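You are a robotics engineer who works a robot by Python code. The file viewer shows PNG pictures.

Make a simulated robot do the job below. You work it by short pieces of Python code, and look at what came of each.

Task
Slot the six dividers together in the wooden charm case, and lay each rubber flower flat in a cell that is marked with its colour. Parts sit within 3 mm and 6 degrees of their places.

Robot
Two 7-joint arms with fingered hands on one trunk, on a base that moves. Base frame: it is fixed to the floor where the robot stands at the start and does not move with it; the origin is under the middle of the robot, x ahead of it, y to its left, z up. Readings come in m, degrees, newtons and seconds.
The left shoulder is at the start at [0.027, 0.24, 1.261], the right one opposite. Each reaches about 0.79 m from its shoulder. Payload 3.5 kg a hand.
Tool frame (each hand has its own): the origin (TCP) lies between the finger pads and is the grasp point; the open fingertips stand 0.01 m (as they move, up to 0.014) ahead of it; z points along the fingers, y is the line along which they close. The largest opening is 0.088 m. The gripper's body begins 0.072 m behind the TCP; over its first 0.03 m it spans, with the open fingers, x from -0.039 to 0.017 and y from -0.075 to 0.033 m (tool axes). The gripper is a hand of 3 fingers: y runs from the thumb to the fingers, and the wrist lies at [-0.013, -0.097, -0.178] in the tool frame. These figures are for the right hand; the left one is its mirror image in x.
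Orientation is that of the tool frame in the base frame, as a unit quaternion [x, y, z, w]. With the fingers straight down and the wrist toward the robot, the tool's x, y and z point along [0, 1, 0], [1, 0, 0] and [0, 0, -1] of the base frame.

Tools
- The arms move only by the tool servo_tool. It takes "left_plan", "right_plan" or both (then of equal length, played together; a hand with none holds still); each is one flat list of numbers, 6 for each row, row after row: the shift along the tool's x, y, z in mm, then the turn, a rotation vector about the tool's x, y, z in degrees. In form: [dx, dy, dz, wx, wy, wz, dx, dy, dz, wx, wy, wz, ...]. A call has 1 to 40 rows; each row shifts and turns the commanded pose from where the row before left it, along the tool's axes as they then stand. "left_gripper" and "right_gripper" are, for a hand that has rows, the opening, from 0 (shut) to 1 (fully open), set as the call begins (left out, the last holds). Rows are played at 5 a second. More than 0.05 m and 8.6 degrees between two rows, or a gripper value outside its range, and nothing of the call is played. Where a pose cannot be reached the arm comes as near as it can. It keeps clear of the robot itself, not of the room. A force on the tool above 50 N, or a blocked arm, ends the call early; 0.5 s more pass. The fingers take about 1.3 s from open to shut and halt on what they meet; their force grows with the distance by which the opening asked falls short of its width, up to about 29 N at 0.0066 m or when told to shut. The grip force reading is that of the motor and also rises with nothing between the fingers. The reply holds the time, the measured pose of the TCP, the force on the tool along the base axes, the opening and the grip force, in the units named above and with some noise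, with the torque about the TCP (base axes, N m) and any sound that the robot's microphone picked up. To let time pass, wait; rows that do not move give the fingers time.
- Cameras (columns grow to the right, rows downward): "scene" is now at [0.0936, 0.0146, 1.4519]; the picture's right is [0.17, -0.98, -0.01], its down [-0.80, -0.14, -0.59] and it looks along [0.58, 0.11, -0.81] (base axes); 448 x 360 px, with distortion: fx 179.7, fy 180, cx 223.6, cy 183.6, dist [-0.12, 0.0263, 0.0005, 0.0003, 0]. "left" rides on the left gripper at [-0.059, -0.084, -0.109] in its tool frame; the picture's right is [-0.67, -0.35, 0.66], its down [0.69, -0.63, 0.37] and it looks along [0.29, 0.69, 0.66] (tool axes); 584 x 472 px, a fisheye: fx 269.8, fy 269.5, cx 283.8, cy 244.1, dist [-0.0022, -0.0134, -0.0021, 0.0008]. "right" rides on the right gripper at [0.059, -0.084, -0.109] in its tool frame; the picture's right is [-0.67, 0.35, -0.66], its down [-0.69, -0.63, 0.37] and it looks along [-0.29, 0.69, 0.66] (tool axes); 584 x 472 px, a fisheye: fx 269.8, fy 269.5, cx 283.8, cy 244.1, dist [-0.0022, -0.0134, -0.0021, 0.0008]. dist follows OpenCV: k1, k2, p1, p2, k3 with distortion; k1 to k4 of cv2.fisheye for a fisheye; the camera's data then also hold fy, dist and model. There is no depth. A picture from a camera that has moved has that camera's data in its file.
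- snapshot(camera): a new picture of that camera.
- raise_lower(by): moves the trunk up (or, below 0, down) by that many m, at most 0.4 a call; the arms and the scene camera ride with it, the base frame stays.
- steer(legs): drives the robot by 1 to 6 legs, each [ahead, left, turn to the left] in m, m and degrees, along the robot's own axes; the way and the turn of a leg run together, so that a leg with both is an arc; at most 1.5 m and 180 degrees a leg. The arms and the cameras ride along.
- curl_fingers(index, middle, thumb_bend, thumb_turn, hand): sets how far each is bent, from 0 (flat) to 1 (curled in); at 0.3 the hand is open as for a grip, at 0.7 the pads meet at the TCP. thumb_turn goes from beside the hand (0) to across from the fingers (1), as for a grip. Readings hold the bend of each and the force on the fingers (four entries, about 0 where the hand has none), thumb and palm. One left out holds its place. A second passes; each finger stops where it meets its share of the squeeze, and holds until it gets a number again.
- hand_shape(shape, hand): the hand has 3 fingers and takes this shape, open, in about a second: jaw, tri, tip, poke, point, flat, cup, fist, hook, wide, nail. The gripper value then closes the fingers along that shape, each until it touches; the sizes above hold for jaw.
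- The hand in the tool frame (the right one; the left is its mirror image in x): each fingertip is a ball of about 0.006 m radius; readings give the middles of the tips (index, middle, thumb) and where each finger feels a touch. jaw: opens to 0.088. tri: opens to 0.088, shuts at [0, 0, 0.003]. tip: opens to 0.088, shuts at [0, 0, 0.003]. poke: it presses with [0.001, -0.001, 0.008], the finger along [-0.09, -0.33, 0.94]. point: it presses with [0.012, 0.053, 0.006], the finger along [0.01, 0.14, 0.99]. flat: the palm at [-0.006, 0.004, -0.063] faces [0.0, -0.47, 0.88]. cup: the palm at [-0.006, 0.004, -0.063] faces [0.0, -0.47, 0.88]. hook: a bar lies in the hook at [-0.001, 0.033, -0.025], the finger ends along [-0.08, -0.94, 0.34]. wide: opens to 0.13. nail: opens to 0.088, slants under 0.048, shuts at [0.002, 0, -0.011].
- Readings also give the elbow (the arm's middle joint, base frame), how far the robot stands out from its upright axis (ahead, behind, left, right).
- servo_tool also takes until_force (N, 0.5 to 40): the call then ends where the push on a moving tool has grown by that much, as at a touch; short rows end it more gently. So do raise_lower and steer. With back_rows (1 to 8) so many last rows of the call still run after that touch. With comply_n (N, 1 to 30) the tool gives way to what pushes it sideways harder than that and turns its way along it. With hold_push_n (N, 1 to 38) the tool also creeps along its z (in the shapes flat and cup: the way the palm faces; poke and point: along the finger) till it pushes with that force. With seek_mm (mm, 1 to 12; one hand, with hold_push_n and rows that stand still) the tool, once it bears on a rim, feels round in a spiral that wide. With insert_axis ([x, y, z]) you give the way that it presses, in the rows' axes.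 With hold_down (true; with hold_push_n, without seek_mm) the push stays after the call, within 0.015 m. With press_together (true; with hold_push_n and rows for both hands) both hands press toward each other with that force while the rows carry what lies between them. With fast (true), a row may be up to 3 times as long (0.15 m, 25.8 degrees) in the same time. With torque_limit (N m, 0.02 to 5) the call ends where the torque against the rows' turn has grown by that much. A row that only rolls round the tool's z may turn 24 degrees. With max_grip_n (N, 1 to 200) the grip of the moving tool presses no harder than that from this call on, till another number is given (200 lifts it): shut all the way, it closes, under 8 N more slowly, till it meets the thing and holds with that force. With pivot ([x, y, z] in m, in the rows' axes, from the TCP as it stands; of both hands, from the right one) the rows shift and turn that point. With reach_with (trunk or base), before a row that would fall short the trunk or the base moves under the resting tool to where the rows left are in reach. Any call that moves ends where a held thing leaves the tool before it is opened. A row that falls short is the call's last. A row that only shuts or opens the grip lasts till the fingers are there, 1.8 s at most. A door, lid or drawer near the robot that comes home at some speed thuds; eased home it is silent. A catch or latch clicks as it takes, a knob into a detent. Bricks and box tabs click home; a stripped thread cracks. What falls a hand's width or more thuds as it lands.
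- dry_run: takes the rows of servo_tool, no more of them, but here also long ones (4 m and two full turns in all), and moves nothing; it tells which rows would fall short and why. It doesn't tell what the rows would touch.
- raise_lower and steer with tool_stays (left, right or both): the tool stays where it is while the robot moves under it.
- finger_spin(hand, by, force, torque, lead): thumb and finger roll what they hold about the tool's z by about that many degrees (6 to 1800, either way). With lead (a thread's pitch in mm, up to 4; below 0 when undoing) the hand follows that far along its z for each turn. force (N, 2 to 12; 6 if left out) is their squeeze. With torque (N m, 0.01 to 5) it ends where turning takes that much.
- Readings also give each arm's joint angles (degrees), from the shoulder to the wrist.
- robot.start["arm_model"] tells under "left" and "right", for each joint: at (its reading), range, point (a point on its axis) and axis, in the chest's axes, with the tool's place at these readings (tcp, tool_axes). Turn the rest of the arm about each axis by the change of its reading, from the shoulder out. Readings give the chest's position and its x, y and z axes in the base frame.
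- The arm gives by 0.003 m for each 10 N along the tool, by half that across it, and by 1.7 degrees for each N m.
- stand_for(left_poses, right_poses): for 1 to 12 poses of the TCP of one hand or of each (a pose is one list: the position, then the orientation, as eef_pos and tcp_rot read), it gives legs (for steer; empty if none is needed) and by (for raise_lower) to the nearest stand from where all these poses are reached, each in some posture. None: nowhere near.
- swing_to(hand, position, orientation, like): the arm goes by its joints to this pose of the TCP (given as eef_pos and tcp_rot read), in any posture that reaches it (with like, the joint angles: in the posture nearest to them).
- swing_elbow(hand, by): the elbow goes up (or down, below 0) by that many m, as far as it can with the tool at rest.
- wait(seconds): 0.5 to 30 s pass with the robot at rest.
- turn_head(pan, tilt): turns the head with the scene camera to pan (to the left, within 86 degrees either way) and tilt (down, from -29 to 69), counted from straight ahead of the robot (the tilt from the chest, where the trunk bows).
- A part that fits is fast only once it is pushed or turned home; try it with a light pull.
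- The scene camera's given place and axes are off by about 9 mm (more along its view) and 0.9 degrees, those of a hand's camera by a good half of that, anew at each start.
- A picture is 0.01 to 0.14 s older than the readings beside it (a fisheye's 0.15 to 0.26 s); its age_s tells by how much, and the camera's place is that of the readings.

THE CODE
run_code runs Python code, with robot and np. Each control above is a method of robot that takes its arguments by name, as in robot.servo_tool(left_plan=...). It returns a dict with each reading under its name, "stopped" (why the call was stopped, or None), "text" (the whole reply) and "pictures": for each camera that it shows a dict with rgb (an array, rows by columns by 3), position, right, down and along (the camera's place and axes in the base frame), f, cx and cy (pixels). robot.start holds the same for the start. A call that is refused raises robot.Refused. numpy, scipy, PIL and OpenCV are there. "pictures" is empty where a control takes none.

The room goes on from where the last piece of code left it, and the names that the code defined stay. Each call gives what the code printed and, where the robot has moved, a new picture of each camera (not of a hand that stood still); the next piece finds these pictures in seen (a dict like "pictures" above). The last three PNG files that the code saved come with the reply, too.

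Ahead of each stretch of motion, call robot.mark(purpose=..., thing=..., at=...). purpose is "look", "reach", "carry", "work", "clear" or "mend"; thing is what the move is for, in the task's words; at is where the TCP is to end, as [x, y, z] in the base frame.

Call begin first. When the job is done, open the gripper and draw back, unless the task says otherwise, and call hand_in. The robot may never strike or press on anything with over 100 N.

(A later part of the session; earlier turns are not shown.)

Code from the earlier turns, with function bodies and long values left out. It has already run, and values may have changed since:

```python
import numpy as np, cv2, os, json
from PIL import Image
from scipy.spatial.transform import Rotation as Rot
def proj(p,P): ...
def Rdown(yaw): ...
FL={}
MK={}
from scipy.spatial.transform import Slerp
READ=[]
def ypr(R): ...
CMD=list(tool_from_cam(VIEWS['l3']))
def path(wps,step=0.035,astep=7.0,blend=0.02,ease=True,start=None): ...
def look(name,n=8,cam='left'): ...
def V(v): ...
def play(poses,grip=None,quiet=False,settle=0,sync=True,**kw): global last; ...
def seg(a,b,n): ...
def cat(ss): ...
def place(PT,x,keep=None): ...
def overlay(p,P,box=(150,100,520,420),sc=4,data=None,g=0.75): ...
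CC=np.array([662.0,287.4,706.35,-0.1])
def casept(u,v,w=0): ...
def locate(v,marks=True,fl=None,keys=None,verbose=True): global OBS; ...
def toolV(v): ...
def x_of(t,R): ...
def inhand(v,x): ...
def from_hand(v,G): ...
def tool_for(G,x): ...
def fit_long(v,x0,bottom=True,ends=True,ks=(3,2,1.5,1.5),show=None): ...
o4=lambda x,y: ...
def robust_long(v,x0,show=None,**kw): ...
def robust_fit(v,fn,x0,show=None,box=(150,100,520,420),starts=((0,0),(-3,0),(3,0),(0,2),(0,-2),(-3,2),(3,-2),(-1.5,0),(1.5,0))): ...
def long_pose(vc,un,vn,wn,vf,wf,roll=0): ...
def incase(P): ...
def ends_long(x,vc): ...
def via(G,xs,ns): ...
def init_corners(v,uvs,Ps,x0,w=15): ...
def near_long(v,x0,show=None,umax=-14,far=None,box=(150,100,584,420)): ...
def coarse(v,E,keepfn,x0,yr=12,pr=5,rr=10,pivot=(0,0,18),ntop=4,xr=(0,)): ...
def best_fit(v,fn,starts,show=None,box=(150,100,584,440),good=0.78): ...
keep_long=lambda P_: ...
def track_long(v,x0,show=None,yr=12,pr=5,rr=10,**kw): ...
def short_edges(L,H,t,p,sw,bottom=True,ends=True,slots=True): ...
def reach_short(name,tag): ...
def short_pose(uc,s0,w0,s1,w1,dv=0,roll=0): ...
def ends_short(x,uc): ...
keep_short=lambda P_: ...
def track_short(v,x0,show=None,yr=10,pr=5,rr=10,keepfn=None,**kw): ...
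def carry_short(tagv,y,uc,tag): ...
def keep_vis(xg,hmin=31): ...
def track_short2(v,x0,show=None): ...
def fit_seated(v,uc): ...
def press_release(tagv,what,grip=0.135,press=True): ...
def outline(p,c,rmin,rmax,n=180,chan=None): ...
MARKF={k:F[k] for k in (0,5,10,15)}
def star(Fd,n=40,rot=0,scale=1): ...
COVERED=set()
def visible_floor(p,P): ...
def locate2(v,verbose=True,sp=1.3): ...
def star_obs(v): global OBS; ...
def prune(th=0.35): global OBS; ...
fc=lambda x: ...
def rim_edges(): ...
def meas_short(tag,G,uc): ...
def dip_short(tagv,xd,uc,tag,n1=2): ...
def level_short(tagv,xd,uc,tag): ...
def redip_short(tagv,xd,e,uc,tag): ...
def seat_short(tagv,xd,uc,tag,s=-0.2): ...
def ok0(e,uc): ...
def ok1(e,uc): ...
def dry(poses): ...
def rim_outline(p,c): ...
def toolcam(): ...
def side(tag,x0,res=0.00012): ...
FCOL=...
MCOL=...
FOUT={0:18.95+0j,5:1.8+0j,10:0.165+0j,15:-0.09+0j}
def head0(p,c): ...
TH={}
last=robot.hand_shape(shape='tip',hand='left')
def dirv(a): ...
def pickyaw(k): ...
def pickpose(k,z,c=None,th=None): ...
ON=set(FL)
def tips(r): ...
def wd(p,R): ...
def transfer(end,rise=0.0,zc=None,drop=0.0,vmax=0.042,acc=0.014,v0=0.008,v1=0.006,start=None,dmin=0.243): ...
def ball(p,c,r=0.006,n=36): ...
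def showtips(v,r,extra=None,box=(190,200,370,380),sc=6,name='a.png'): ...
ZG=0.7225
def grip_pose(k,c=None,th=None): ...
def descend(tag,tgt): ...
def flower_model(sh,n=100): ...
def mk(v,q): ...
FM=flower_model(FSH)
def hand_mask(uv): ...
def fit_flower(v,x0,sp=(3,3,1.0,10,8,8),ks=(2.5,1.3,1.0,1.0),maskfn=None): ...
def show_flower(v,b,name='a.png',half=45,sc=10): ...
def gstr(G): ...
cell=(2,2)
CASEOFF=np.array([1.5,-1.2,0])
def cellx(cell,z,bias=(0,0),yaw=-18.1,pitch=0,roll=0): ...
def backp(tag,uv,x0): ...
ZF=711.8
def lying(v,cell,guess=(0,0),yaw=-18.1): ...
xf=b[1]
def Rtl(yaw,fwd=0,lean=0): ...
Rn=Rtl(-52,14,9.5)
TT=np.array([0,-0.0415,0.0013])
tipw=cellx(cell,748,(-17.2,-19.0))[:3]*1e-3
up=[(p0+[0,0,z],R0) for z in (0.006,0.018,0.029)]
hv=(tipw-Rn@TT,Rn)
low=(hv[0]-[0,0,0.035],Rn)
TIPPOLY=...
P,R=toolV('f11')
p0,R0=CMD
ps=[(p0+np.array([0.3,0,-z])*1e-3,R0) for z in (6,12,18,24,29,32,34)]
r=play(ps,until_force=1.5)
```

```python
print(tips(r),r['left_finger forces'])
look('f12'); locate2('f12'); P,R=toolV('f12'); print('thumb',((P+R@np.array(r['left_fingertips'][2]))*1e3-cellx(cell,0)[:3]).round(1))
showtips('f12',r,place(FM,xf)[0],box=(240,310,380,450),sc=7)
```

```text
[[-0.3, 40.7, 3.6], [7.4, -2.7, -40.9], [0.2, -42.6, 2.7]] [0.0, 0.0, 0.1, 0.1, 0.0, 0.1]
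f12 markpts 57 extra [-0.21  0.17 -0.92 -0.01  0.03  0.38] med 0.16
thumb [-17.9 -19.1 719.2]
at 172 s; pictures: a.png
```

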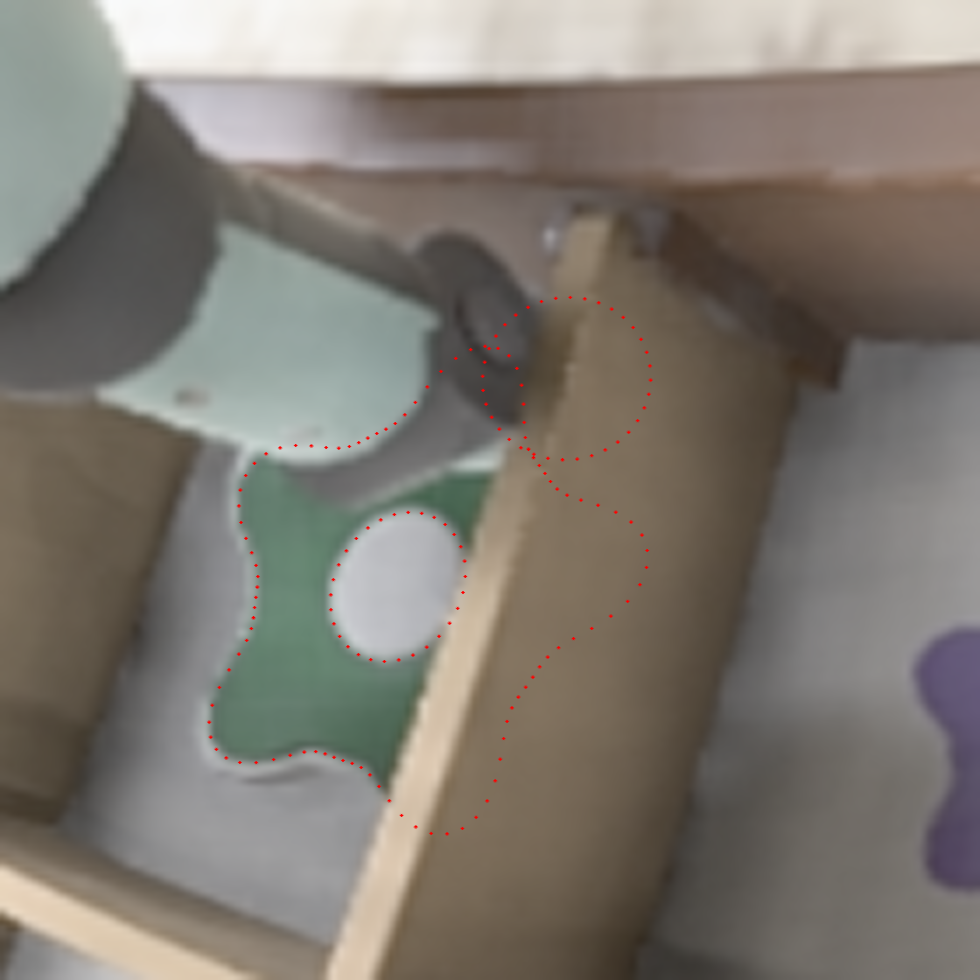

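```python
def thumbinfo(tag,r):
    P,R=toolV(tag); c=cellx(cell,0)[:3]; print('thumb',((P+R@np.array(r['left_fingertips'][2]))*1e3-c).round(1),'forces',r['left_finger forces'],r.get('left_mean force'))
    for t in r.get('left_touch',[]):
        if t is not None: print('touch',((P+R@np.array(t))*1e3-c).round(1),t)
CMD[:]=toolV('f12'); p0,R0=CMD
r=play([(p0+np.array([0.5,1.0,0])*1e-3,R0)],hold_push_n=2,settle=2)
look('f13'); locate2('f13'); thumbinfo('f13',r)
showtips('f13',r,place(FM,xf)[0],box=(240,310,380,450),sc=7)
```

```text
t 172.9 act [667.5 180.  732.9] [-52.41 -14.03  -9.72] err [-1.6 -1.4  0.9] rd-act [ 0.3  0.5 -1.5] F [-0.2, -0.1, 0.8] w 0.071 g 0.0 stop None
f13 markpts 59 extra [ 1.48  0.37 -1.34 -0.01 -0.04  0.27] med 0.14
thumb [-18.  -19.6 719.1] forces [0.1, 0.1, 0.1, 0.0, 1.8, 0.0] [-0.34, -0.13, 1.71]
touch [-16.1 -15.4 712.5] [0.004, -0.0461, 0.0077]
at 173 s; pictures: scene, a.png
```

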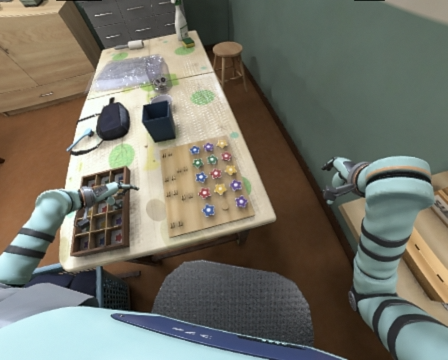

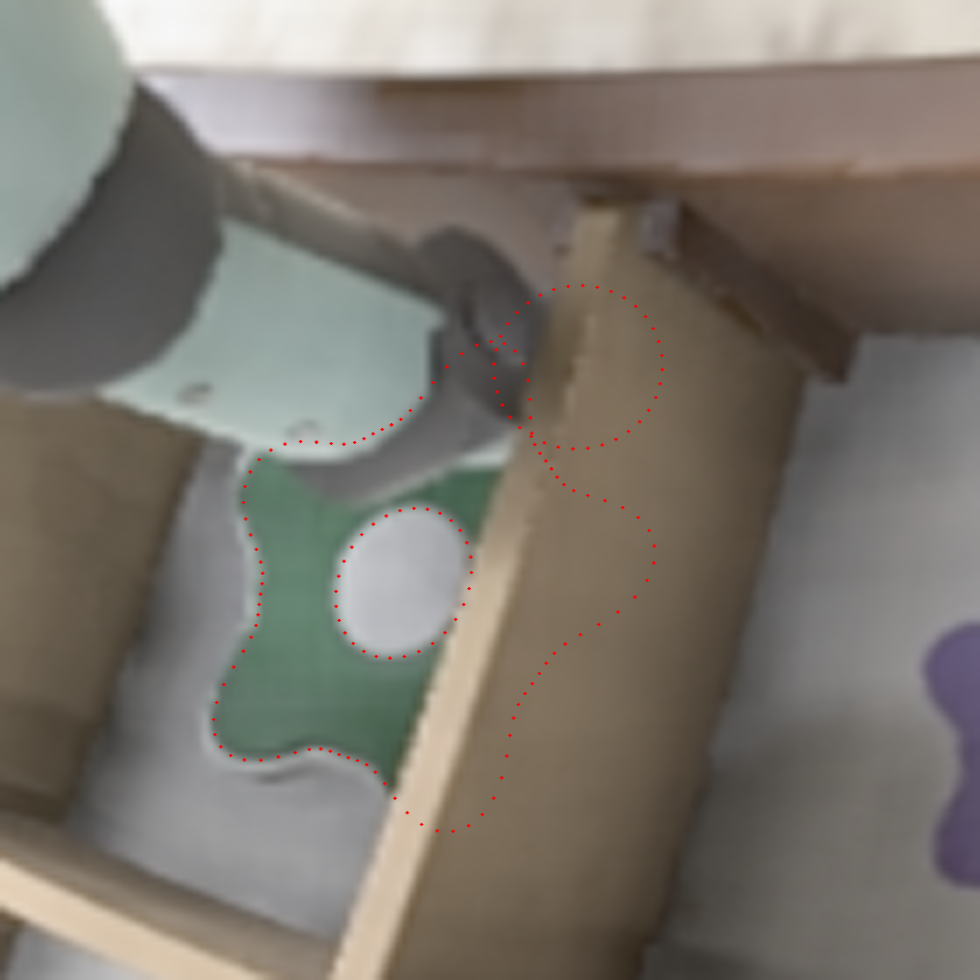

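```python
CMD[:]=toolV('f13'); p0,R0=CMD; TT=np.array([0.2,-42.6,2.7])*1e-3; NAIL=np.array([4,-46.1,7.7])*1e-3
Rn=Rtl(-42,12,12); tw=cellx(cell,719.2,(-20.4,-20.0))[:3]*1e-3; p1=tw-Rn@TT
n=(p1+Rn@NAIL)*1e3-cellx(cell,0)[:3]; print('nail',n,np.hypot(n[0]+2.95,n[1]+2.5),'middle',(p1+Rn@np.array([8,0,-15])*1e-3)*1e3-cellx(cell,0)[:3])
sl=Slerp([0,1],Rot.from_matrix([R0,Rn])); t0=p0+R0@TT
ps=[(t0+(tw-t0)*a-sl(a).as_matrix()@TT,sl(a).as_matrix()) for a in (0.33,0.67,1)]
r=play(ps,hold_push_n=1.5,settle=4)
look('f14'); locate2('f14'); thumbinfo('f14',r)
showtips('f14',r,place(FM,xf)[0],box=(240,310,380,450),sc=7)
```

```text
nail [-20.27490449 -16.50983616 712.91564582] 22.280660335014847 middle [ 15.7092883  -37.29439717 743.40564242]
t 174.8 act [671.8 183.8 730.3] [-42.4  -11.86 -11.96] err [ 0.2 -0.5 -0.4] rd-act [ 0.4 -0.2 -0.2] F [1.6, -0.7, 0.5] w 0.0677 g 0.1 stop None
f14 markpts 66 extra [ 0.1   0.01 -0.25 -0.03 -0.16  0.46] med 0.11
thumb [-18.8 -20.6 720.2] forces [0.1, 0.0, 0.0, 0.0, 1.7, 0.0] [0.67, -0.11, 1.1]
touch [-28.1 -13.6 736.6] [-0.005, -0.0492, -0.0162]
at 175 s; pictures: scene, left, a.png
```

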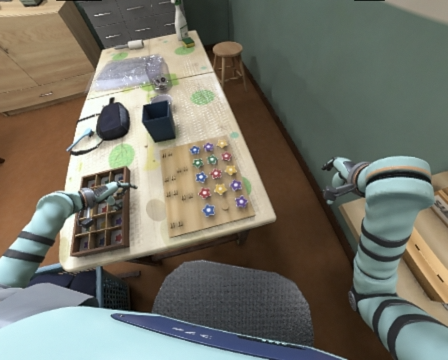

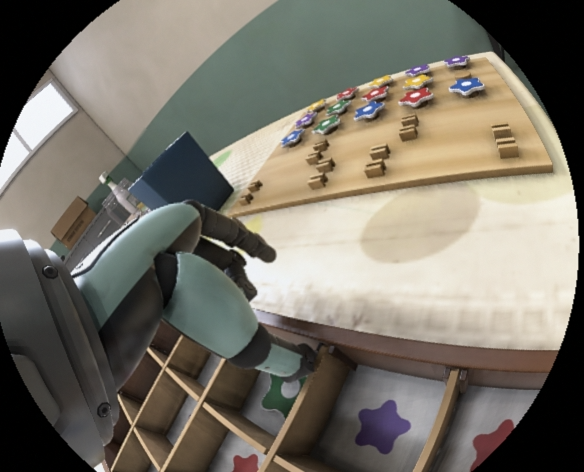

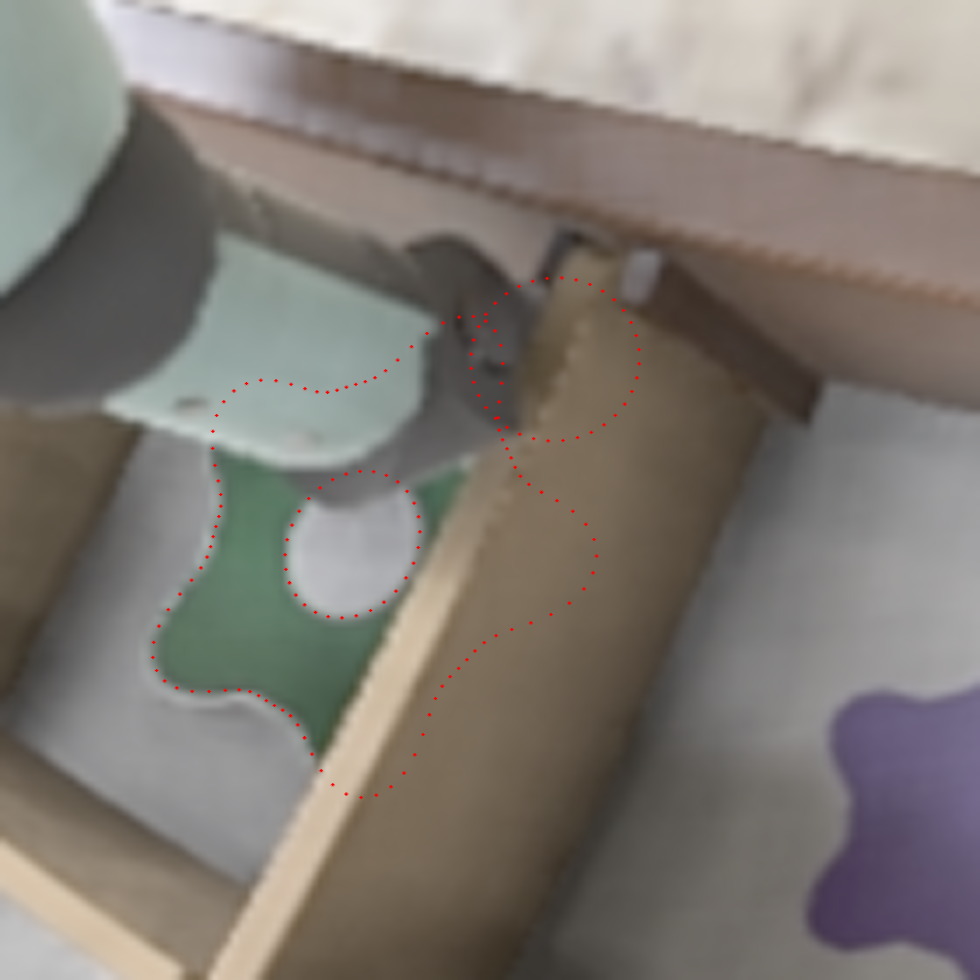

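```python
def pivot_to(tag,Rn,txy,n=3,dz=0.0):
    CMD[:]=toolV(tag); p0,R0=CMD; t0=p0+R0@TT; tw=cellx(cell,t0[2]*1e3+dz,txy)[:3]*1e-3
    sl=Slerp([0,1],Rot.from_matrix([R0,Rn])); print('from',(t0*1e3-cellx(cell,0)[:3]).round(1))
    return [(t0+(tw-t0)*a-sl(a).as_matrix()@TT,sl(a).as_matrix()) for a in np.arange(1,n+1)/n]
ps=pivot_to('f14',Rtl(-50,9,17),(-19.3,-19.3))
r=play(ps,hold_push_n=1.5,settle=4)
look('f15'); locate2('f15'); thumbinfo('f15',r)
showtips('f15',r,place(FM,xf)[0],box=(240,310,380,450),sc=7)
```

```text
from [-19.5 -19.7 718.8]
t 176.7 act [667.8 179.6 725.1] [-50.15  -9.2  -17.17] err [-1.4 -1.2 -3. ] rd-act [-1.5 -2.1  0.8] F [0.4, -0.8, 0.5] w 0.0686 g 0.0 stop None
f15 markpts 76 extra [ 0.79  0.01 -0.76 -0.23 -0.16  0.58] med 0.16
thumb [-18.5 -20.6 715.9] forces [0.0, 0.0, 0.0, 0.0, 0.6, 0.1] [0.11, 0.36, 0.31]
touch [-20.7 -21.3 715.3] [-0.0016, -0.0428, 0.0032]
at 177 s; pictures: scene, left, a.png
```

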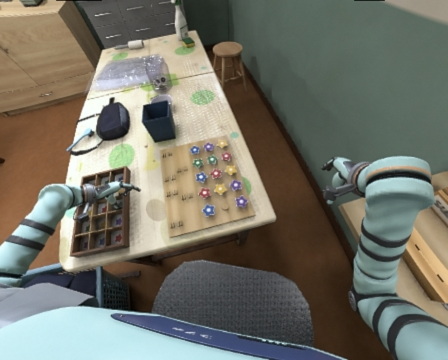

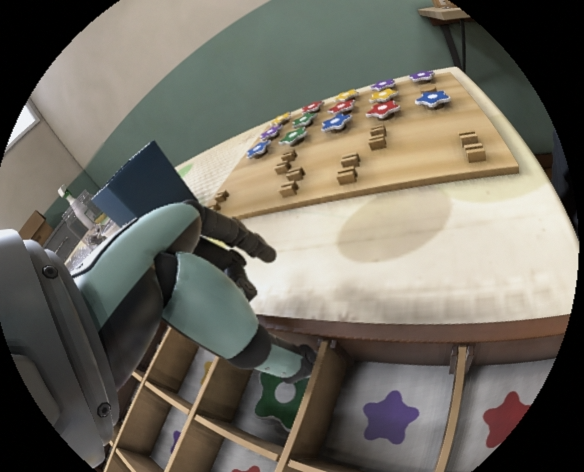

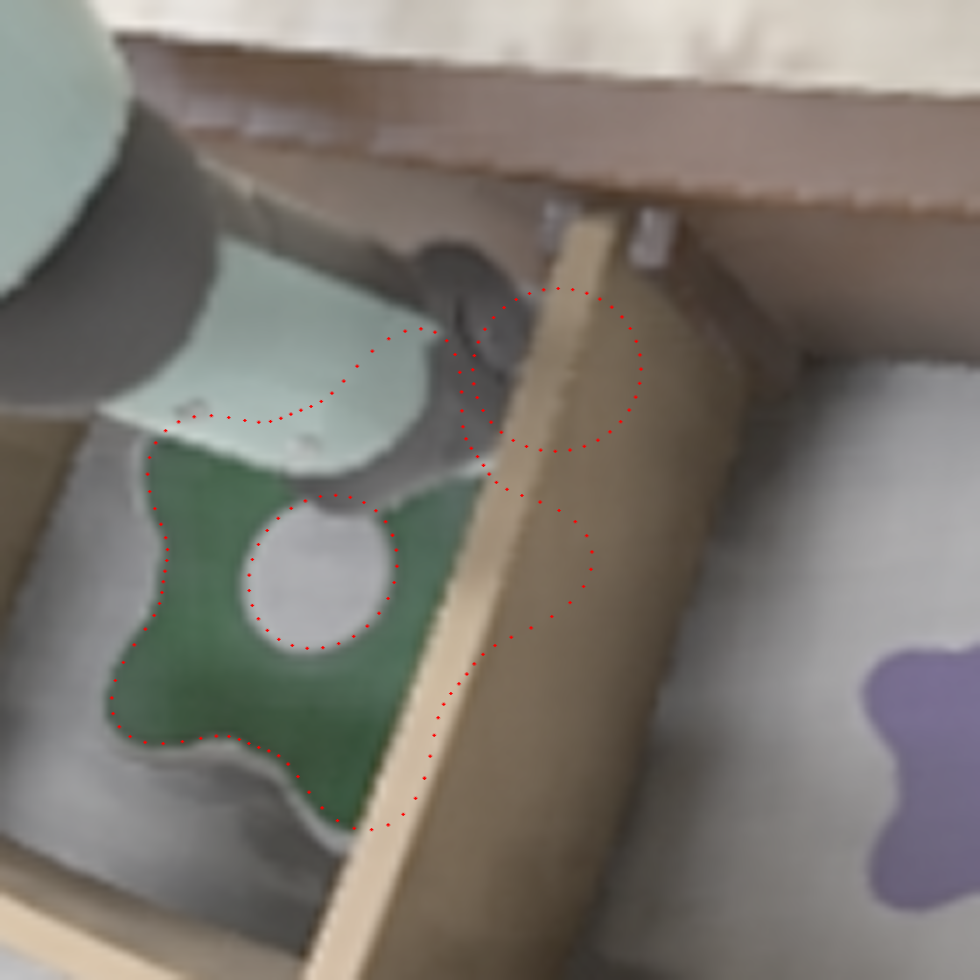

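```python
CMD[:]=toolV('f15'); p0,R0=CMD; d=np.array([3.8,3.7,-0.3])*1e-3
r=play([(p0+d*a,R0) for a in (0.3,0.7,1)],settle=2)
look('f16'); locate2('f16'); thumbinfo('f16',r)
b=lying('f16',cell,(0,0),yaw=-20); print(b[0],(b[1]-cellx(cell,0)).round(2))
showtips('f16',r,place(FM,b[1])[0],box=(240,310,380,450),sc=7)
```

```text
t 177.9 act [670.3 182.4 725.3] [-50.11  -9.28 -17.12] err [-3.  -1.3  0.7] rd-act [ 2.4 -0.7  1.1] F [0.3, 0.9, 0.2] w 0.0705 g 0.1 stop None
f16 markpts 85 extra [ 2.87  0.5  -1.   -0.09 -0.06  0.55] med 0.17
thumb [-15.2 -16.9 714.3] forces [0.0, 0.0, 0.1, 0.0, 0.0, 0.0] [-0.18, -0.47, 0.07]
0.9156626506024096 [  1.79   1.59 711.8   -2.41  -0.68  -0.23]
at 178 s; pictures: scene, left, a.png
```

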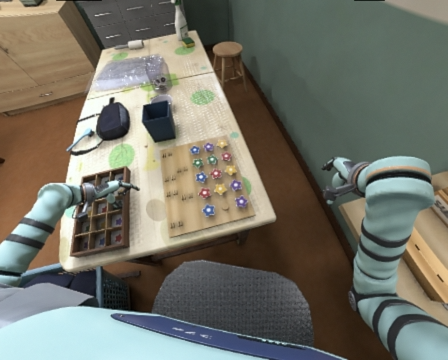

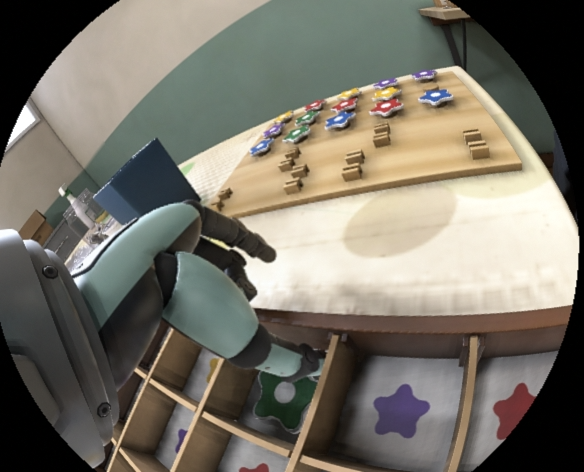

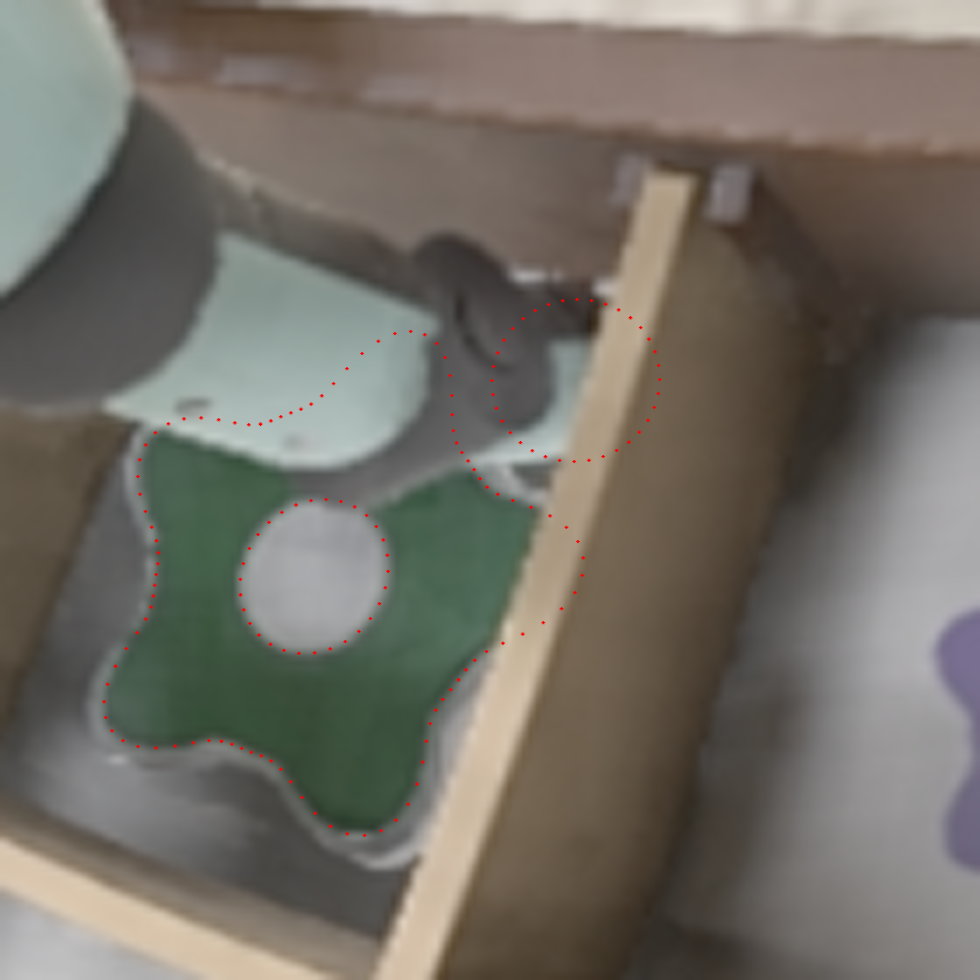

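```python
PLACED={(2,2):b[1].copy()}
from scipy.spatial import ConvexHull
_P=star(FOUT,180)[0][:,:2]; HULL=_P[ConvexHull(_P).vertices]
def hull_at(k): 
    a=np.radians(TH[k]); return (HULL@np.array([[np.cos(a),np.sin(a)],[-np.sin(a),np.cos(a)]])+FL[k][:2]*1e3).astype(np.float32)
OFF=-0.0003; REL=22.0
def pickyaw(k): return (TH[k]-REL+82)%72-82
SEQ=[((4,0),(4,2)),((3,1),(4,1)),((3,2),(4,0)),((4,1),(3,1)),((4,2),(3,2)),((2,0),(3,0)),((2,1),(2,1)),((2,2),(2,0)),((3,0),(1,0)),((1,2),(1,2)),((1,1),(1,1)),((1,0),(0,2)),((0,0),(0,1)),((0,2),(0,0))]
on=set(ON)
for k,c in SEQ:
    assert FCOL[k]==MCOL[c]
    on.discard(k); p,R=pickpose(k,ZG); cl=[]
    for s in (1,-1):
        t=(p+R@np.array([0,s*0.030,0]))*1e3
        cl.append(round(min([-cv2.pointPolygonTest(hull_at(q),(float(t[0]),float(t[1])),True) for q in on]+[99])-7,1))
    own=[round(-cv2.pointPolygonTest(hull_at(k),tuple(float(a) for a in ((p+R@np.array([0,s*0.030,0]))*1e3)[:2]),True)-5.5,1) for s in (1,-1)]
    print(k,c,FCOL[k],round(pickyaw(k),1),'room to neighbours',cl,'own',own,'wd',round(wd(p,R),3))
print(sorted(set(MK)-set(c for _,c in SEQ)),on)
```

```text
(4, 0) (4, 2) blue -26.9 room to neighbours [19.6, 10.9] own [4.2, 3.0] wd 0.468
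(3, 1) (4, 1) green -40.4 room to neighbours [12.6, 12.1] own [4.2, 3.0] wd 0.445
(3, 2) (4, 0) red -39.5 room to neighbours [19.3, 16.7] own [4.2, 3.0] wd 0.474
(4, 1) (3, 1) purple -28.9 room to neighbours [22.0, 25.9] own [4.2, 3.0] wd 0.491
(4, 2) (3, 2) yellow -71.4 room to neighbours [92, 69.5] own [4.2, 3.0] wd 0.548
(2, 0) (3, 0) blue -47.9 room to neighbours [9.5, 21.2] own [4.2, 3.0] wd 0.377
(2, 1) (2, 1) red -21.9 room to neighbours [25.6, 9.6] own [4.2, 3.0] wd 0.4
(2, 2) (2, 0) yellow -73.6 room to neighbours [50.4, 34.1] own [4.2, 3.0] wd 0.452
(3, 0) (1, 0) green -67.7 room to neighbours [92, 91.8] own [4.2, 3.0] wd 0.448
(1, 2) (1, 2) purple -18.8 room to neighbours [43.2, 11.5] own [4.2, 3.0] wd 0.403
(1, 1) (1, 1) yellow -64.9 room to neighbours [55.0, 2.0] own [4.2, 3.0] wd 0.37
(1, 0) (0, 2) red -76.9 room to neighbours [49.7, 37.5] own [4.2, 3.0] wd 0.357
(0, 0) (0, 1) blue -16.1 room to neighbours [78.6, 92] own [4.2, 3.0] wd 0.302
(0, 2) (0, 0) purple -44.6 room to neighbours [92, 92] own [4.2, 3.0] wd 0.363
[(2, 2)] set()
at 178 s; pictures: none, as the robot has not moved
```

```python
TIPPOLY=np.array([(0,225),(75,262),(130,215),(190,195),(215,208),(237,220),(270,244),(289,264),(288,281),(277,286),(267,283),(257,284),(257,297),(252,302),(259,315),(268,321),(288,323),(298,320),(312,322),(324,336),(325,351),(308,359),(280,367),(245,367),(165,327),(120,400),(100,472),(0,472)],np.float32)
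def rnd(p): return [float(round(a,4)) for a in p]
def go_hover(k,rise=0.0,grip=0.53):
    hv=pickpose(k,0.746)
    robot.mark(purpose="reach",thing=FCOL[k]+" rubber flower",at=rnd(pickpose(k,ZG)[0]))
    ps=transfer(hv,rise=rise,zc=0.762); dry(ps+[pickpose(k,ZG)])
    return play(ps,grip=grip,settle=2)
NV=[20]
def newtag(): NV[0]+=1; return 'f%d'%NV[0]
def see_board(k):
    v=newtag(); look(v); locate(v,marks=False,fl=list(ON))
    b=fit_flower(v,[*(FL[k]*1e3),TH[k],0,0],sp=(2,2,0.3,5,1,1)); print(v,'flower',round(b[0],2),(b[1]-[*(FL[k]*1e3),TH[k],0,0]).round(2))
    return v,b
CMD[:]=toolV('f16'); p0,R0=CMD
up=[(p0+np.array(d)*1e-3,R0) for d in ((-0.3,-0.3,4),(2,2,15),(4,3,29),(6,-2,40))]
robot.mark(purpose="clear",thing="green rubber flower",at=rnd(up[-1][0]))
r=play(up,sync=False)
k,cell=SEQ[0]; r=go_hover(k); print(tips(r))
v,b=see_board(k); showtips(v,r,place(FM,b[1])[0])
```

```text
t 179.2 act [676.  182.  763.5] [-50.14  -9.17 -17.11] err [-3.9  0.5 -1. ] rd-act [-1.  -0.6  0.5] F [0.4, 0.0, 0.2] w 0.0703 g 0.0 stop None
t 182.1 act [815.5 -76.9 744.7] [-27.51   0.39   0.54] err [-6.3 -2.2 -1.3] rd-act [-0.4 -0.7 -0. ] F [-0.2, -0.1, 0.1] w 0.0461 g 0.1 stop None
[[-0.3, 29.1, 3.0], [6.5, -3.4, -39.2], [-0.2, -29.2, 2.9]]
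f21 n 9 extra [ 0.58 -1.79 -0.05 -0.14  0.01 -0.08] rms 0.07
f21 flower 0.98 [ 0.1   0.04 -0.15  1.65  0.21  0.23]
at 182 s; pictures: scene, left, a.png
```

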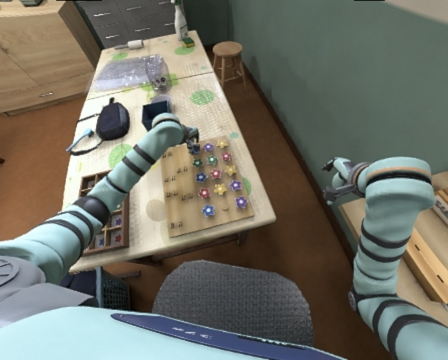

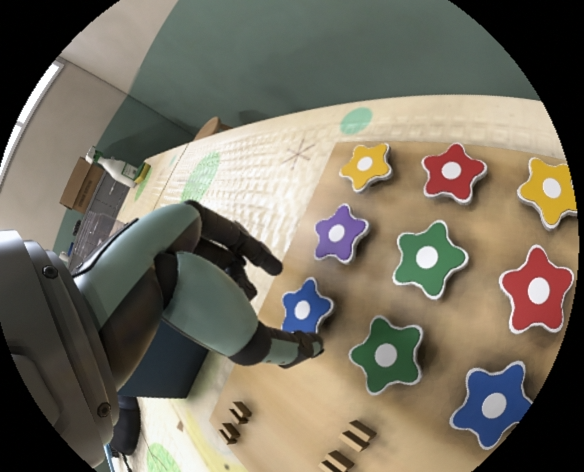

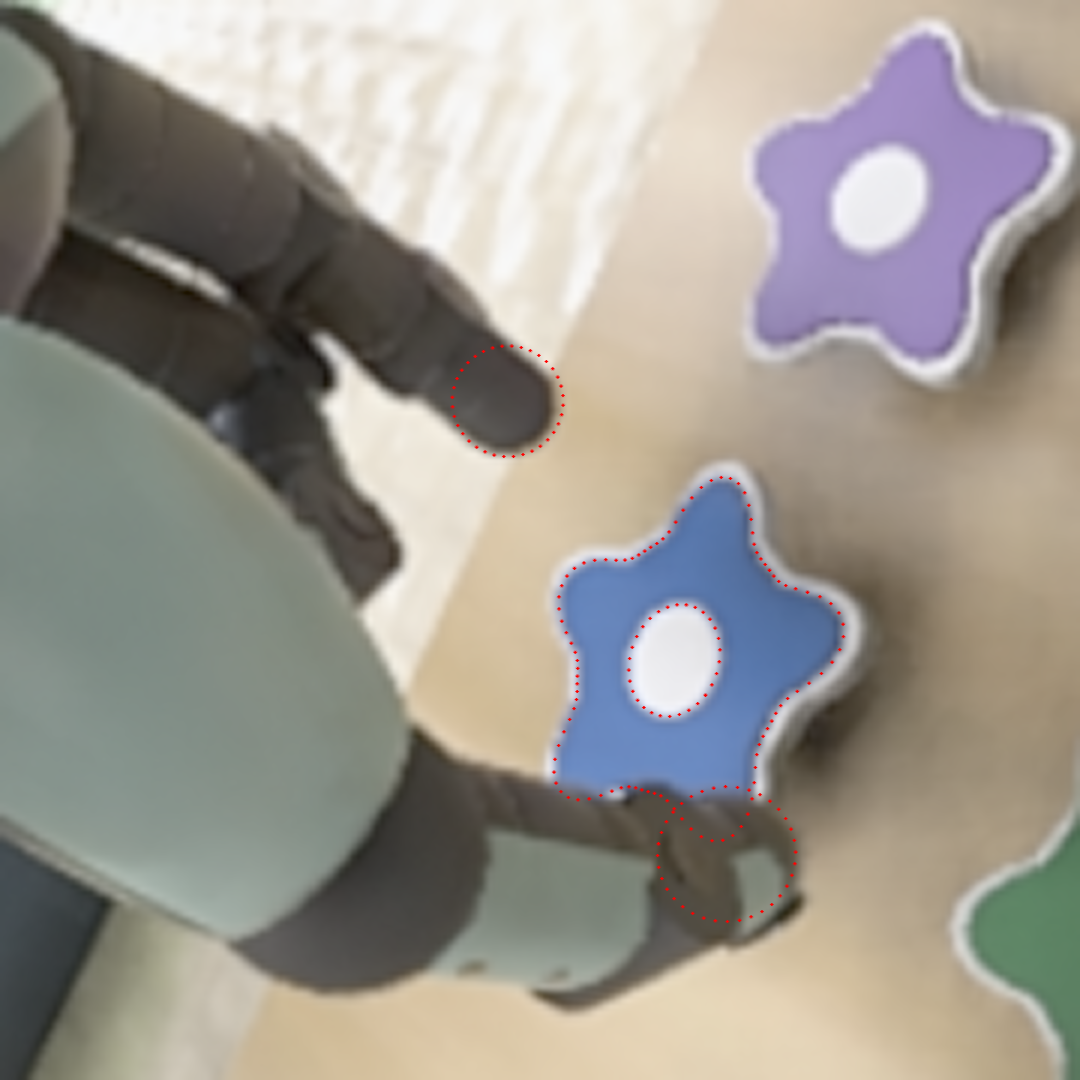

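```python
def update_TH(v):
    for q in ON:
        uv=proj(V(v),FL[q])[0]
        if np.hypot(uv[0]-283.8,uv[1]-244.1)>235 or uv[1]>420 or hand_mask([uv])[0]: continue
        b=fit_flower(v,[*(FL[q]*1e3),TH[q],0,0],sp=(1,1,0.2,5,.5,.5))
        if b[0]>0.85 and b[3].mean()>0.6: print(q,round(b[1][3]-TH[q],1),end='; '); TH[q]=b[1][3]
    print()
def pick(k,v,b):
    c=b[1][:3]*1e-3; th=b[1][3]-REL; th=pickyaw(k)+((th-pickyaw(k)+36)%72-36)
    tg=grip_pose(k,c,th)
    r=play(descend(v,tg),settle=2,sync=False,quiet=True)
    v2=newtag(); look(v2); locate(v2,marks=False,fl=list(ON),verbose=False)
    b2=fit_flower(v2,b[1],sp=(2,2,0.3,5,1,1)); G=inhand(v2,b2[1]); e=G[0]*1e3-np.array([OFF*1e3,-0.6,ZG*1e3-721.7])
    print(v2,'t',r['time'],'q',round(b2[0],2),'flower off in tool axes',e.round(1))
    if abs(e[0])>1.0 or abs(e[1])>1.8 or abs(e[2])>1.2:
        CMD[:]=toolV(v2); r=play([(CMD[0]+CMD[1]@e*1e-3,CMD[1])],grip=0.0,max_grip_n=6,sync=False,quiet=True) if np.abs(e).max()<2.5 else None
        assert r is not None,'too far off'
        G=(G[0]-e*1e-3,G[1])
        r=play([tuple(CMD)],sync=False,quiet=True)
    else:
        CMD[:]=toolV(v2); r=play([tuple(CMD)],grip=0.0,max_grip_n=6,sync=False,quiet=True)
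    print('t',r['time'],'w',r['left_width'],r.get('left_touch'),r['left_finger forces'])
    return G,r
update_TH(v)
G,r=pick(k,v,b)
v=newtag(); look(v); locate(v,marks=False,fl=[q for q in ON if q!=k]); b=fit_flower(v,from_hand(v,G),sp=(3,3,0.5,10,8,8)); G=inhand(v,b[1]); print(b[0],b[1].round(1),(G[0]*1e3).round(1))
show_flower(v,b)
```

```text
(4, 0) 1.6; (3, 1) -1.6; (3, 0) -0.3; (3, 2) 0.5; (4, 1) 0.8; 
f22 t 183.3 q 0.98 flower off in tool axes [ 0.2 -0.4 -0.2]
t 184.4 w 0.037 [[0.0007, 0.0195, 0.0026], None, [0.0017, -0.0209, 0.002]] [2.9, 0.0, 0.0, 0.1, 2.8, 0.0]
f23 n 6 extra [-0.6  -1.24 -0.4  -0.01 -0.05  0.03] rms 0.05
0.9659090909090909 [822.7 -74.9 722.   -4.9  -0.8   0.7] [ 0.3 -0.1  0.7]
at 184 s; pictures: scene, left, a.png
```

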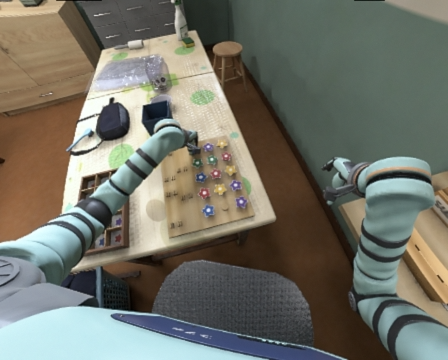

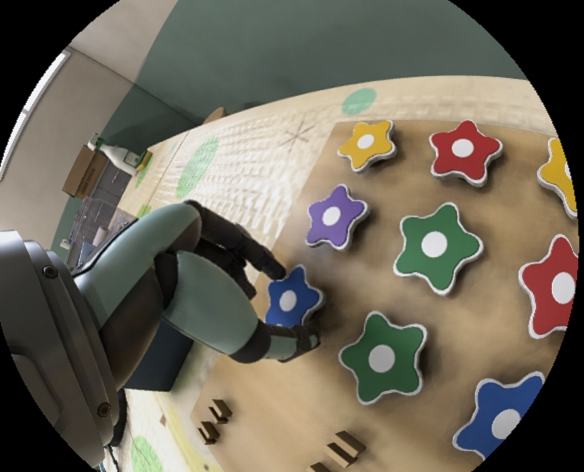

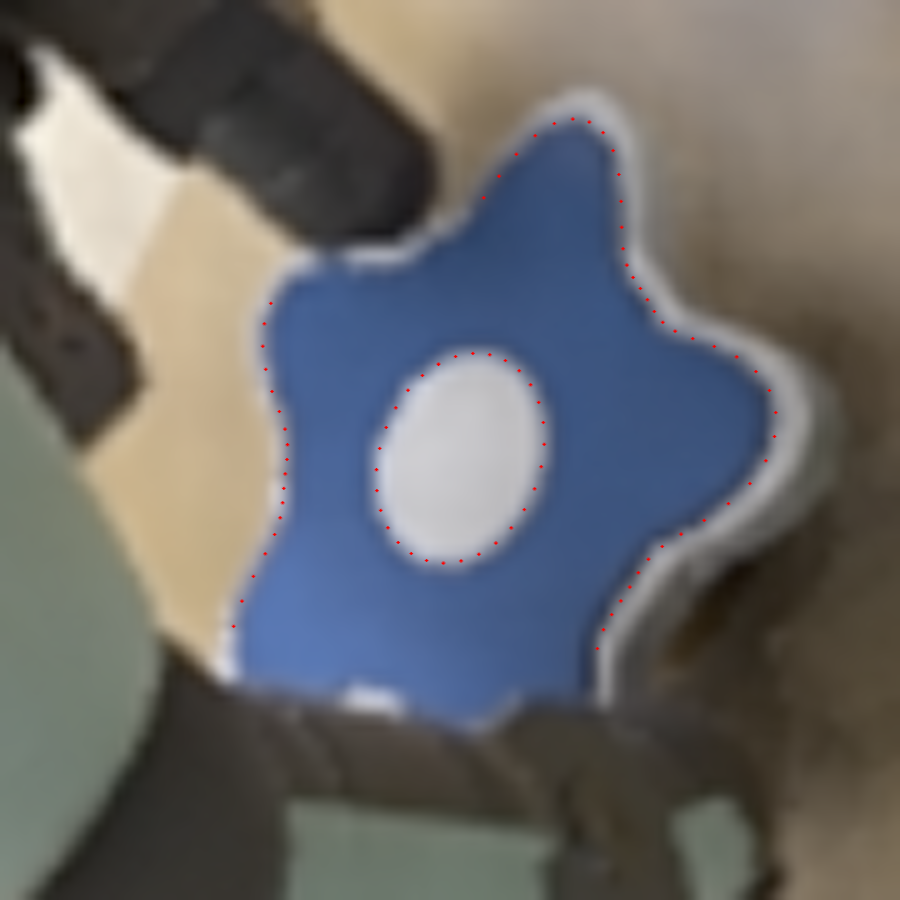

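```python
def div_edges():
    ss=[]; H=29.7; h=1.55; pp=57.3
    for i in range(5):
        for s_ in (-1,1):
            for e in (-h,h): ss.append(seg([(i-2)*pp-20,s_*pp/2+e,H],[(i-2)*pp+20,s_*pp/2+e,H],5))
    for u in (-1.5,-.5,.5,1.5):
        for j in (-1,0,1):
            for e in (-h,h): ss.append(seg([u*pp+e,j*pp-20,H],[u*pp+e,j*pp+20,H],5))
    return cat(ss)
def see_case(G,held=True):
    v=newtag(); look(v); locate2(v)
    b=fit_flower(v,from_hand(v,G),sp=(3,3,0.4,10,8,8)); return v,b,inhand(v,b[1])
def rep(b,G,cell): print('q',round(b[0],2),'flower-cell',(b[1]-cellx(cell,0)).round(1),'in hand',(G[0]*1e3).round(1))
def case_pic(v,b=None,name='a.png',box=(170,170,470,460),sc=3.4):
    p=V(v); P,_=place(rim_edges(),[CC[0],CC[1],CC[2],CC[3],0,0]); P=P[~hand_mask(proj(p,P))]
    Pm=np.vstack([star(MARKF)[0]*1e-3+MK[q] for q in MK if q not in COVERED]+[np.array([[0,0,0.]])]); Pm=Pm[visible_floor(p,Pm)]
    Image.fromarray(overlay(p,np.vstack([P,Pm]+([place(FM,b[1],b[3])[0]] if b else [])),box,sc,g=0.65)).save(name)
def carry(k,cell,G):
    ON.discard(k)
    robot.mark(purpose="carry",thing=FCOL[k]+" rubber flower",at=rnd(tool_for(G,cellx(cell,741.5))[0]))
    hv=tool_for(G,cellx(cell,753,CASEOFF*0.5)); yaw=ypr(hv[1])[0]; hv=(hv[0],Rdown(yaw))
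    ps=transfer(hv,rise=0.014,zc=0.762,v0=0.005); dry(ps)
    r=play(ps,settle=2,quiet=True); print('t',r['time'],'w',r['left_width'],r.get('left_touch'),r['left_finger forces'],r['stopped'])
    return r
r=carry(k,cell,G); v,b,G=see_case(G); rep(b,G,cell); case_pic(v,b)
```

```text
t 187.4 w 0.033 [[0.001, 0.0195, 0.0038], None, [0.0019, -0.0202, 0.003]] [4.8, 0.0, 0.0, 0.1, 4.5, 0.0] None
f24 markpts 191 extra [ 3.25  0.34 -1.58  0.   -0.19  0.5 ] med 0.14
q 0.83 flower-cell [  2.8   4.9 751.6   1.    0.2   1. ] in hand [ 1.4 -0.5  0.8]
at 187 s; pictures: scene, left, a.png
```

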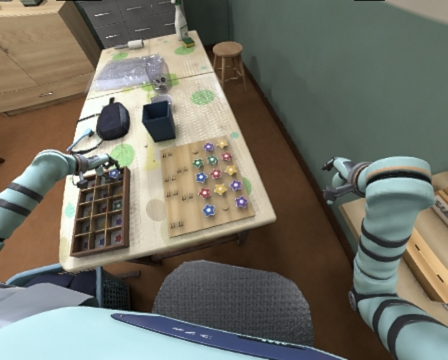

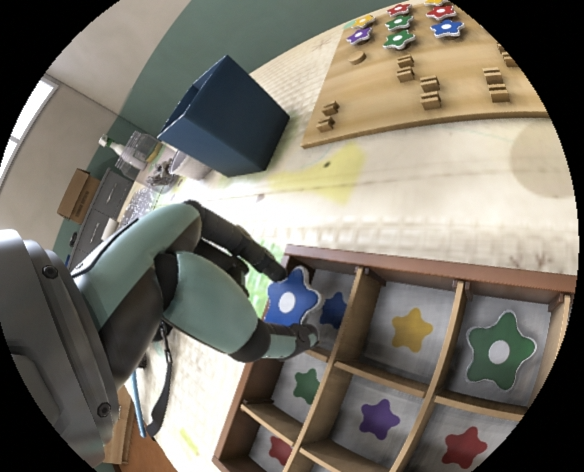

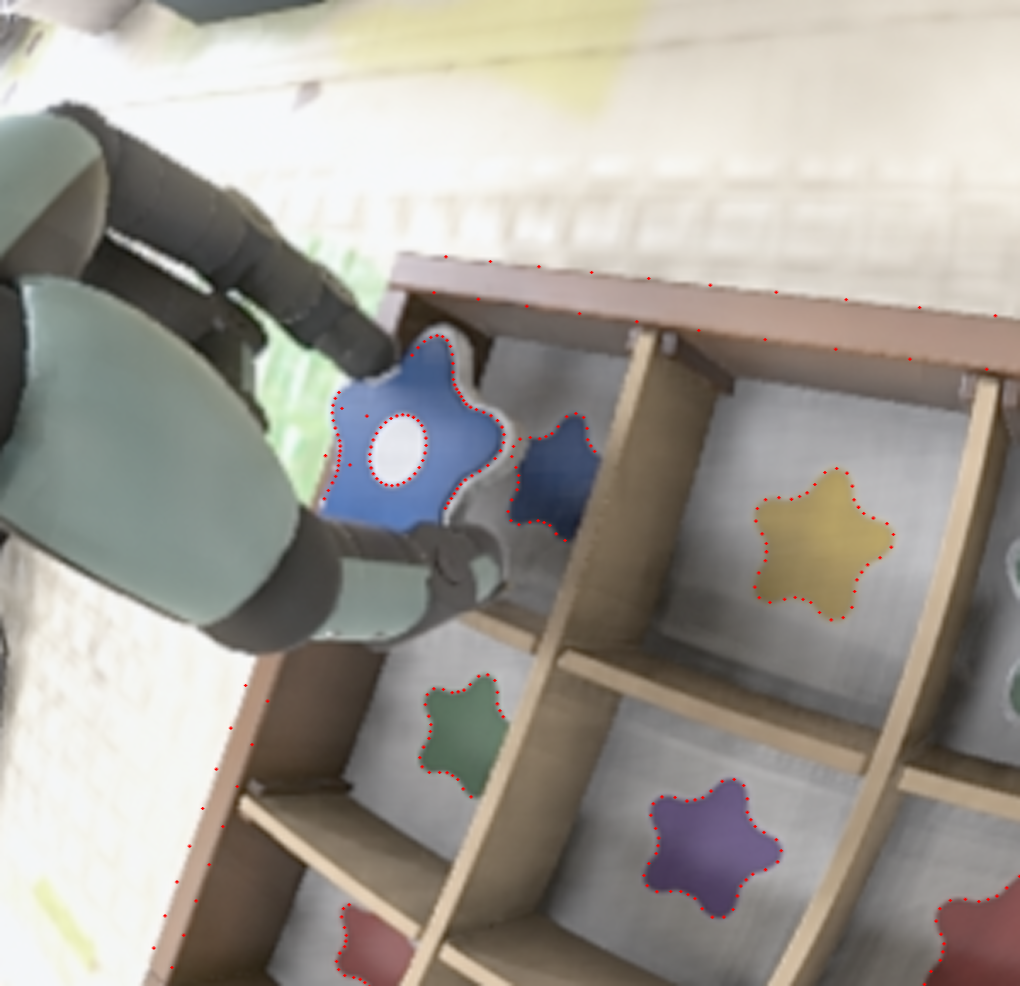

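```python
def check_lying(v,cells=None,minkeep=0.3):
    out={}
    for q in (cells or PLACED):
        x0=PLACED.get(q,cellx(q,ZF)); Pw=place(FM,x0)[0]; vis=visible_floor(V(v),Pw)
        if vis.mean()<minkeep: continue
        bb=fit_flower(v,cellx(q,ZF,x0[:2]-cellx(q,0)[:2],yaw=x0[3]),sp=(6,6,0.05,15,1.5,1.5),maskfn=visible_floor)
        d=bb[1]-cellx(q,0); out[q]=bb
        print('  ',v,q,MCOL[q],'q %.2f vis %.2f  off (%.1f %.1f) = %.1f mm  yaw %.1f tilt %.1f %.1f'%(bb[0],bb[3].mean(),d[0],d[1],np.hypot(d[0],d[1]),d[3],d[4],d[5]))
    return out
check_lying(v)
ZR=740.5
def lower(v,G,cell,n=(2,1)):
    CMD[:]=toolV(v); x=from_hand(v,G); zmid=max(x[2]-6,ZR+3)
    ps=via(G,[cellx(cell,zmid,(0.2,0)),cellx(cell,ZR,(0.2,0))],n)
    r=play(ps,settle=2,sync=False,quiet=True); print('t',r['time'],'F',r.get('left_mean force'),r.get('left_touch'),r['left_finger forces'],r['stopped'])
    return r
r=lower(v,G,cell); v,b,G=see_case(G); rep(b,G,cell); case_pic(v,b)
```

```text
f24 (2, 2) green q 0.88 vis 1.00  off (1.4 1.8) = 2.3 mm  yaw -2.8 tilt 1.1 -0.2
t 188.6 F [0.14, -0.02, -0.01] [[0.0009, 0.0193, 0.0032], None, [0.0005, -0.0201, 0.0031]] [4.7, 0.0, 0.1, 0.1, 4.6, 0.0] None
f25 markpts 158 extra [ 3.41  0.85 -0.02 -0.14 -0.13  0.66] med 0.15
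q 0.8 flower-cell [  0.4  -0.2 740.4   1.4   0.9  -0.7] in hand [ 1.  -0.5  0.9]
at 189 s; pictures: scene, left, a.png
```

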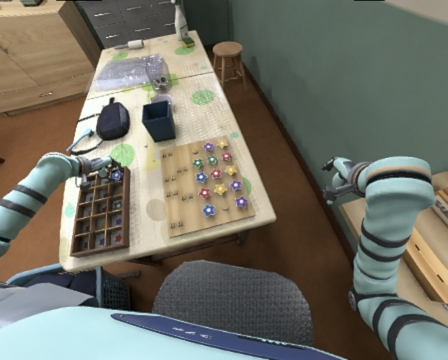

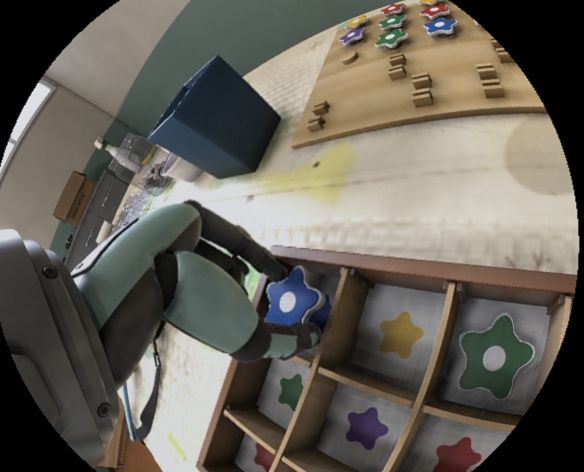

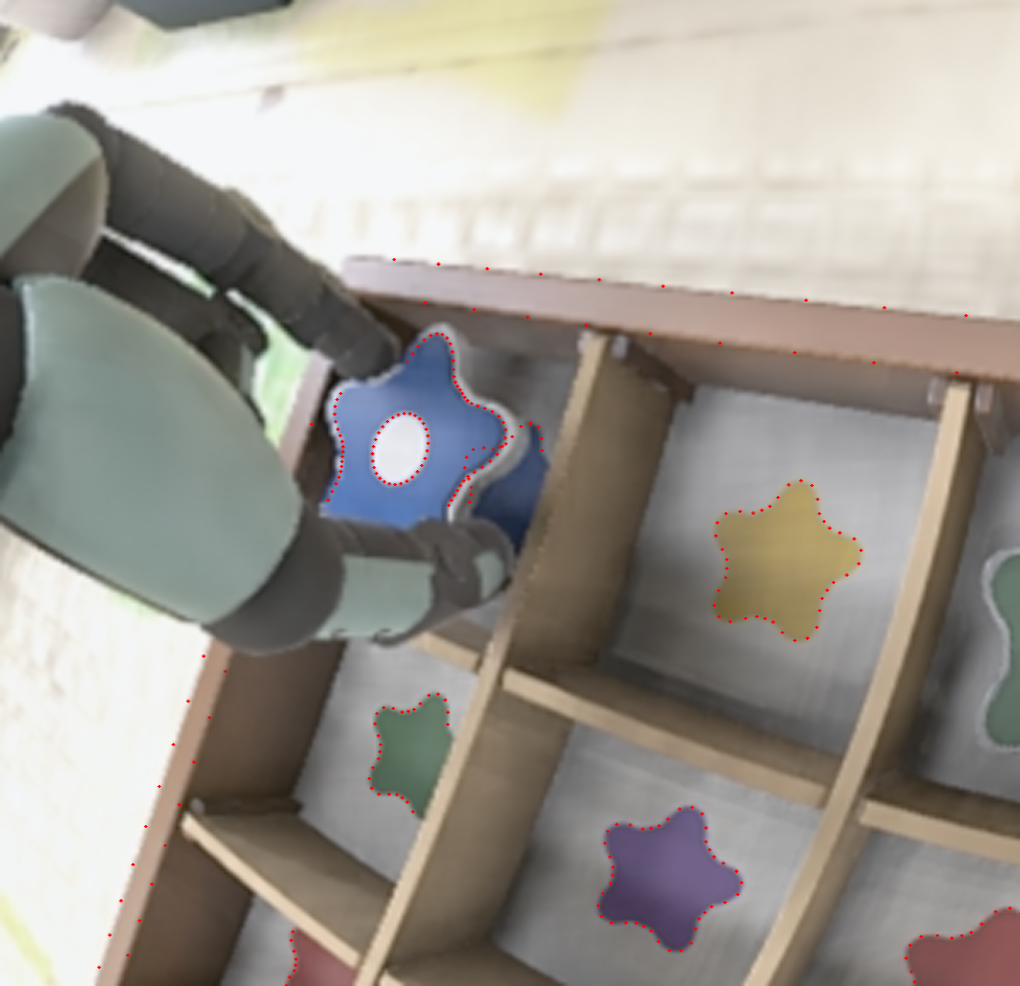

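```python
def release(k,cell,grip=0.47):
    robot.mark(purpose="clear",thing=FCOL[k]+" rubber flower",at=rnd(CMD[0]+[0,0,0.02]))
    r=play([tuple(CMD)],grip=grip,sync=False,quiet=True); print('t',r['time'],'F',r.get('left_mean force'),'w',r['left_width'],r['left_finger forces'],r['stopped'])
    COVERED.add(cell); v=newtag(); look(v); locate2(v,verbose=False)
    o=check_lying(v,[cell],0.05); b=o[cell]; PLACED[cell]=b[1].copy()
    return v,b
v,b=release(k,cell); show_flower(v,b)
```

```text
t 189.9 F [0.92, -0.42, 0.05] w 0.0394 [0.7, 0.1, 0.0, 0.1, 2.6, 0.0] None
   f26 (4, 2) blue q 0.95 vis 0.59  off (2.4 -0.6) = 2.5 mm  yaw 0.5 tilt 0.0 0.2
at 190 s; pictures: scene, left, a.png
```

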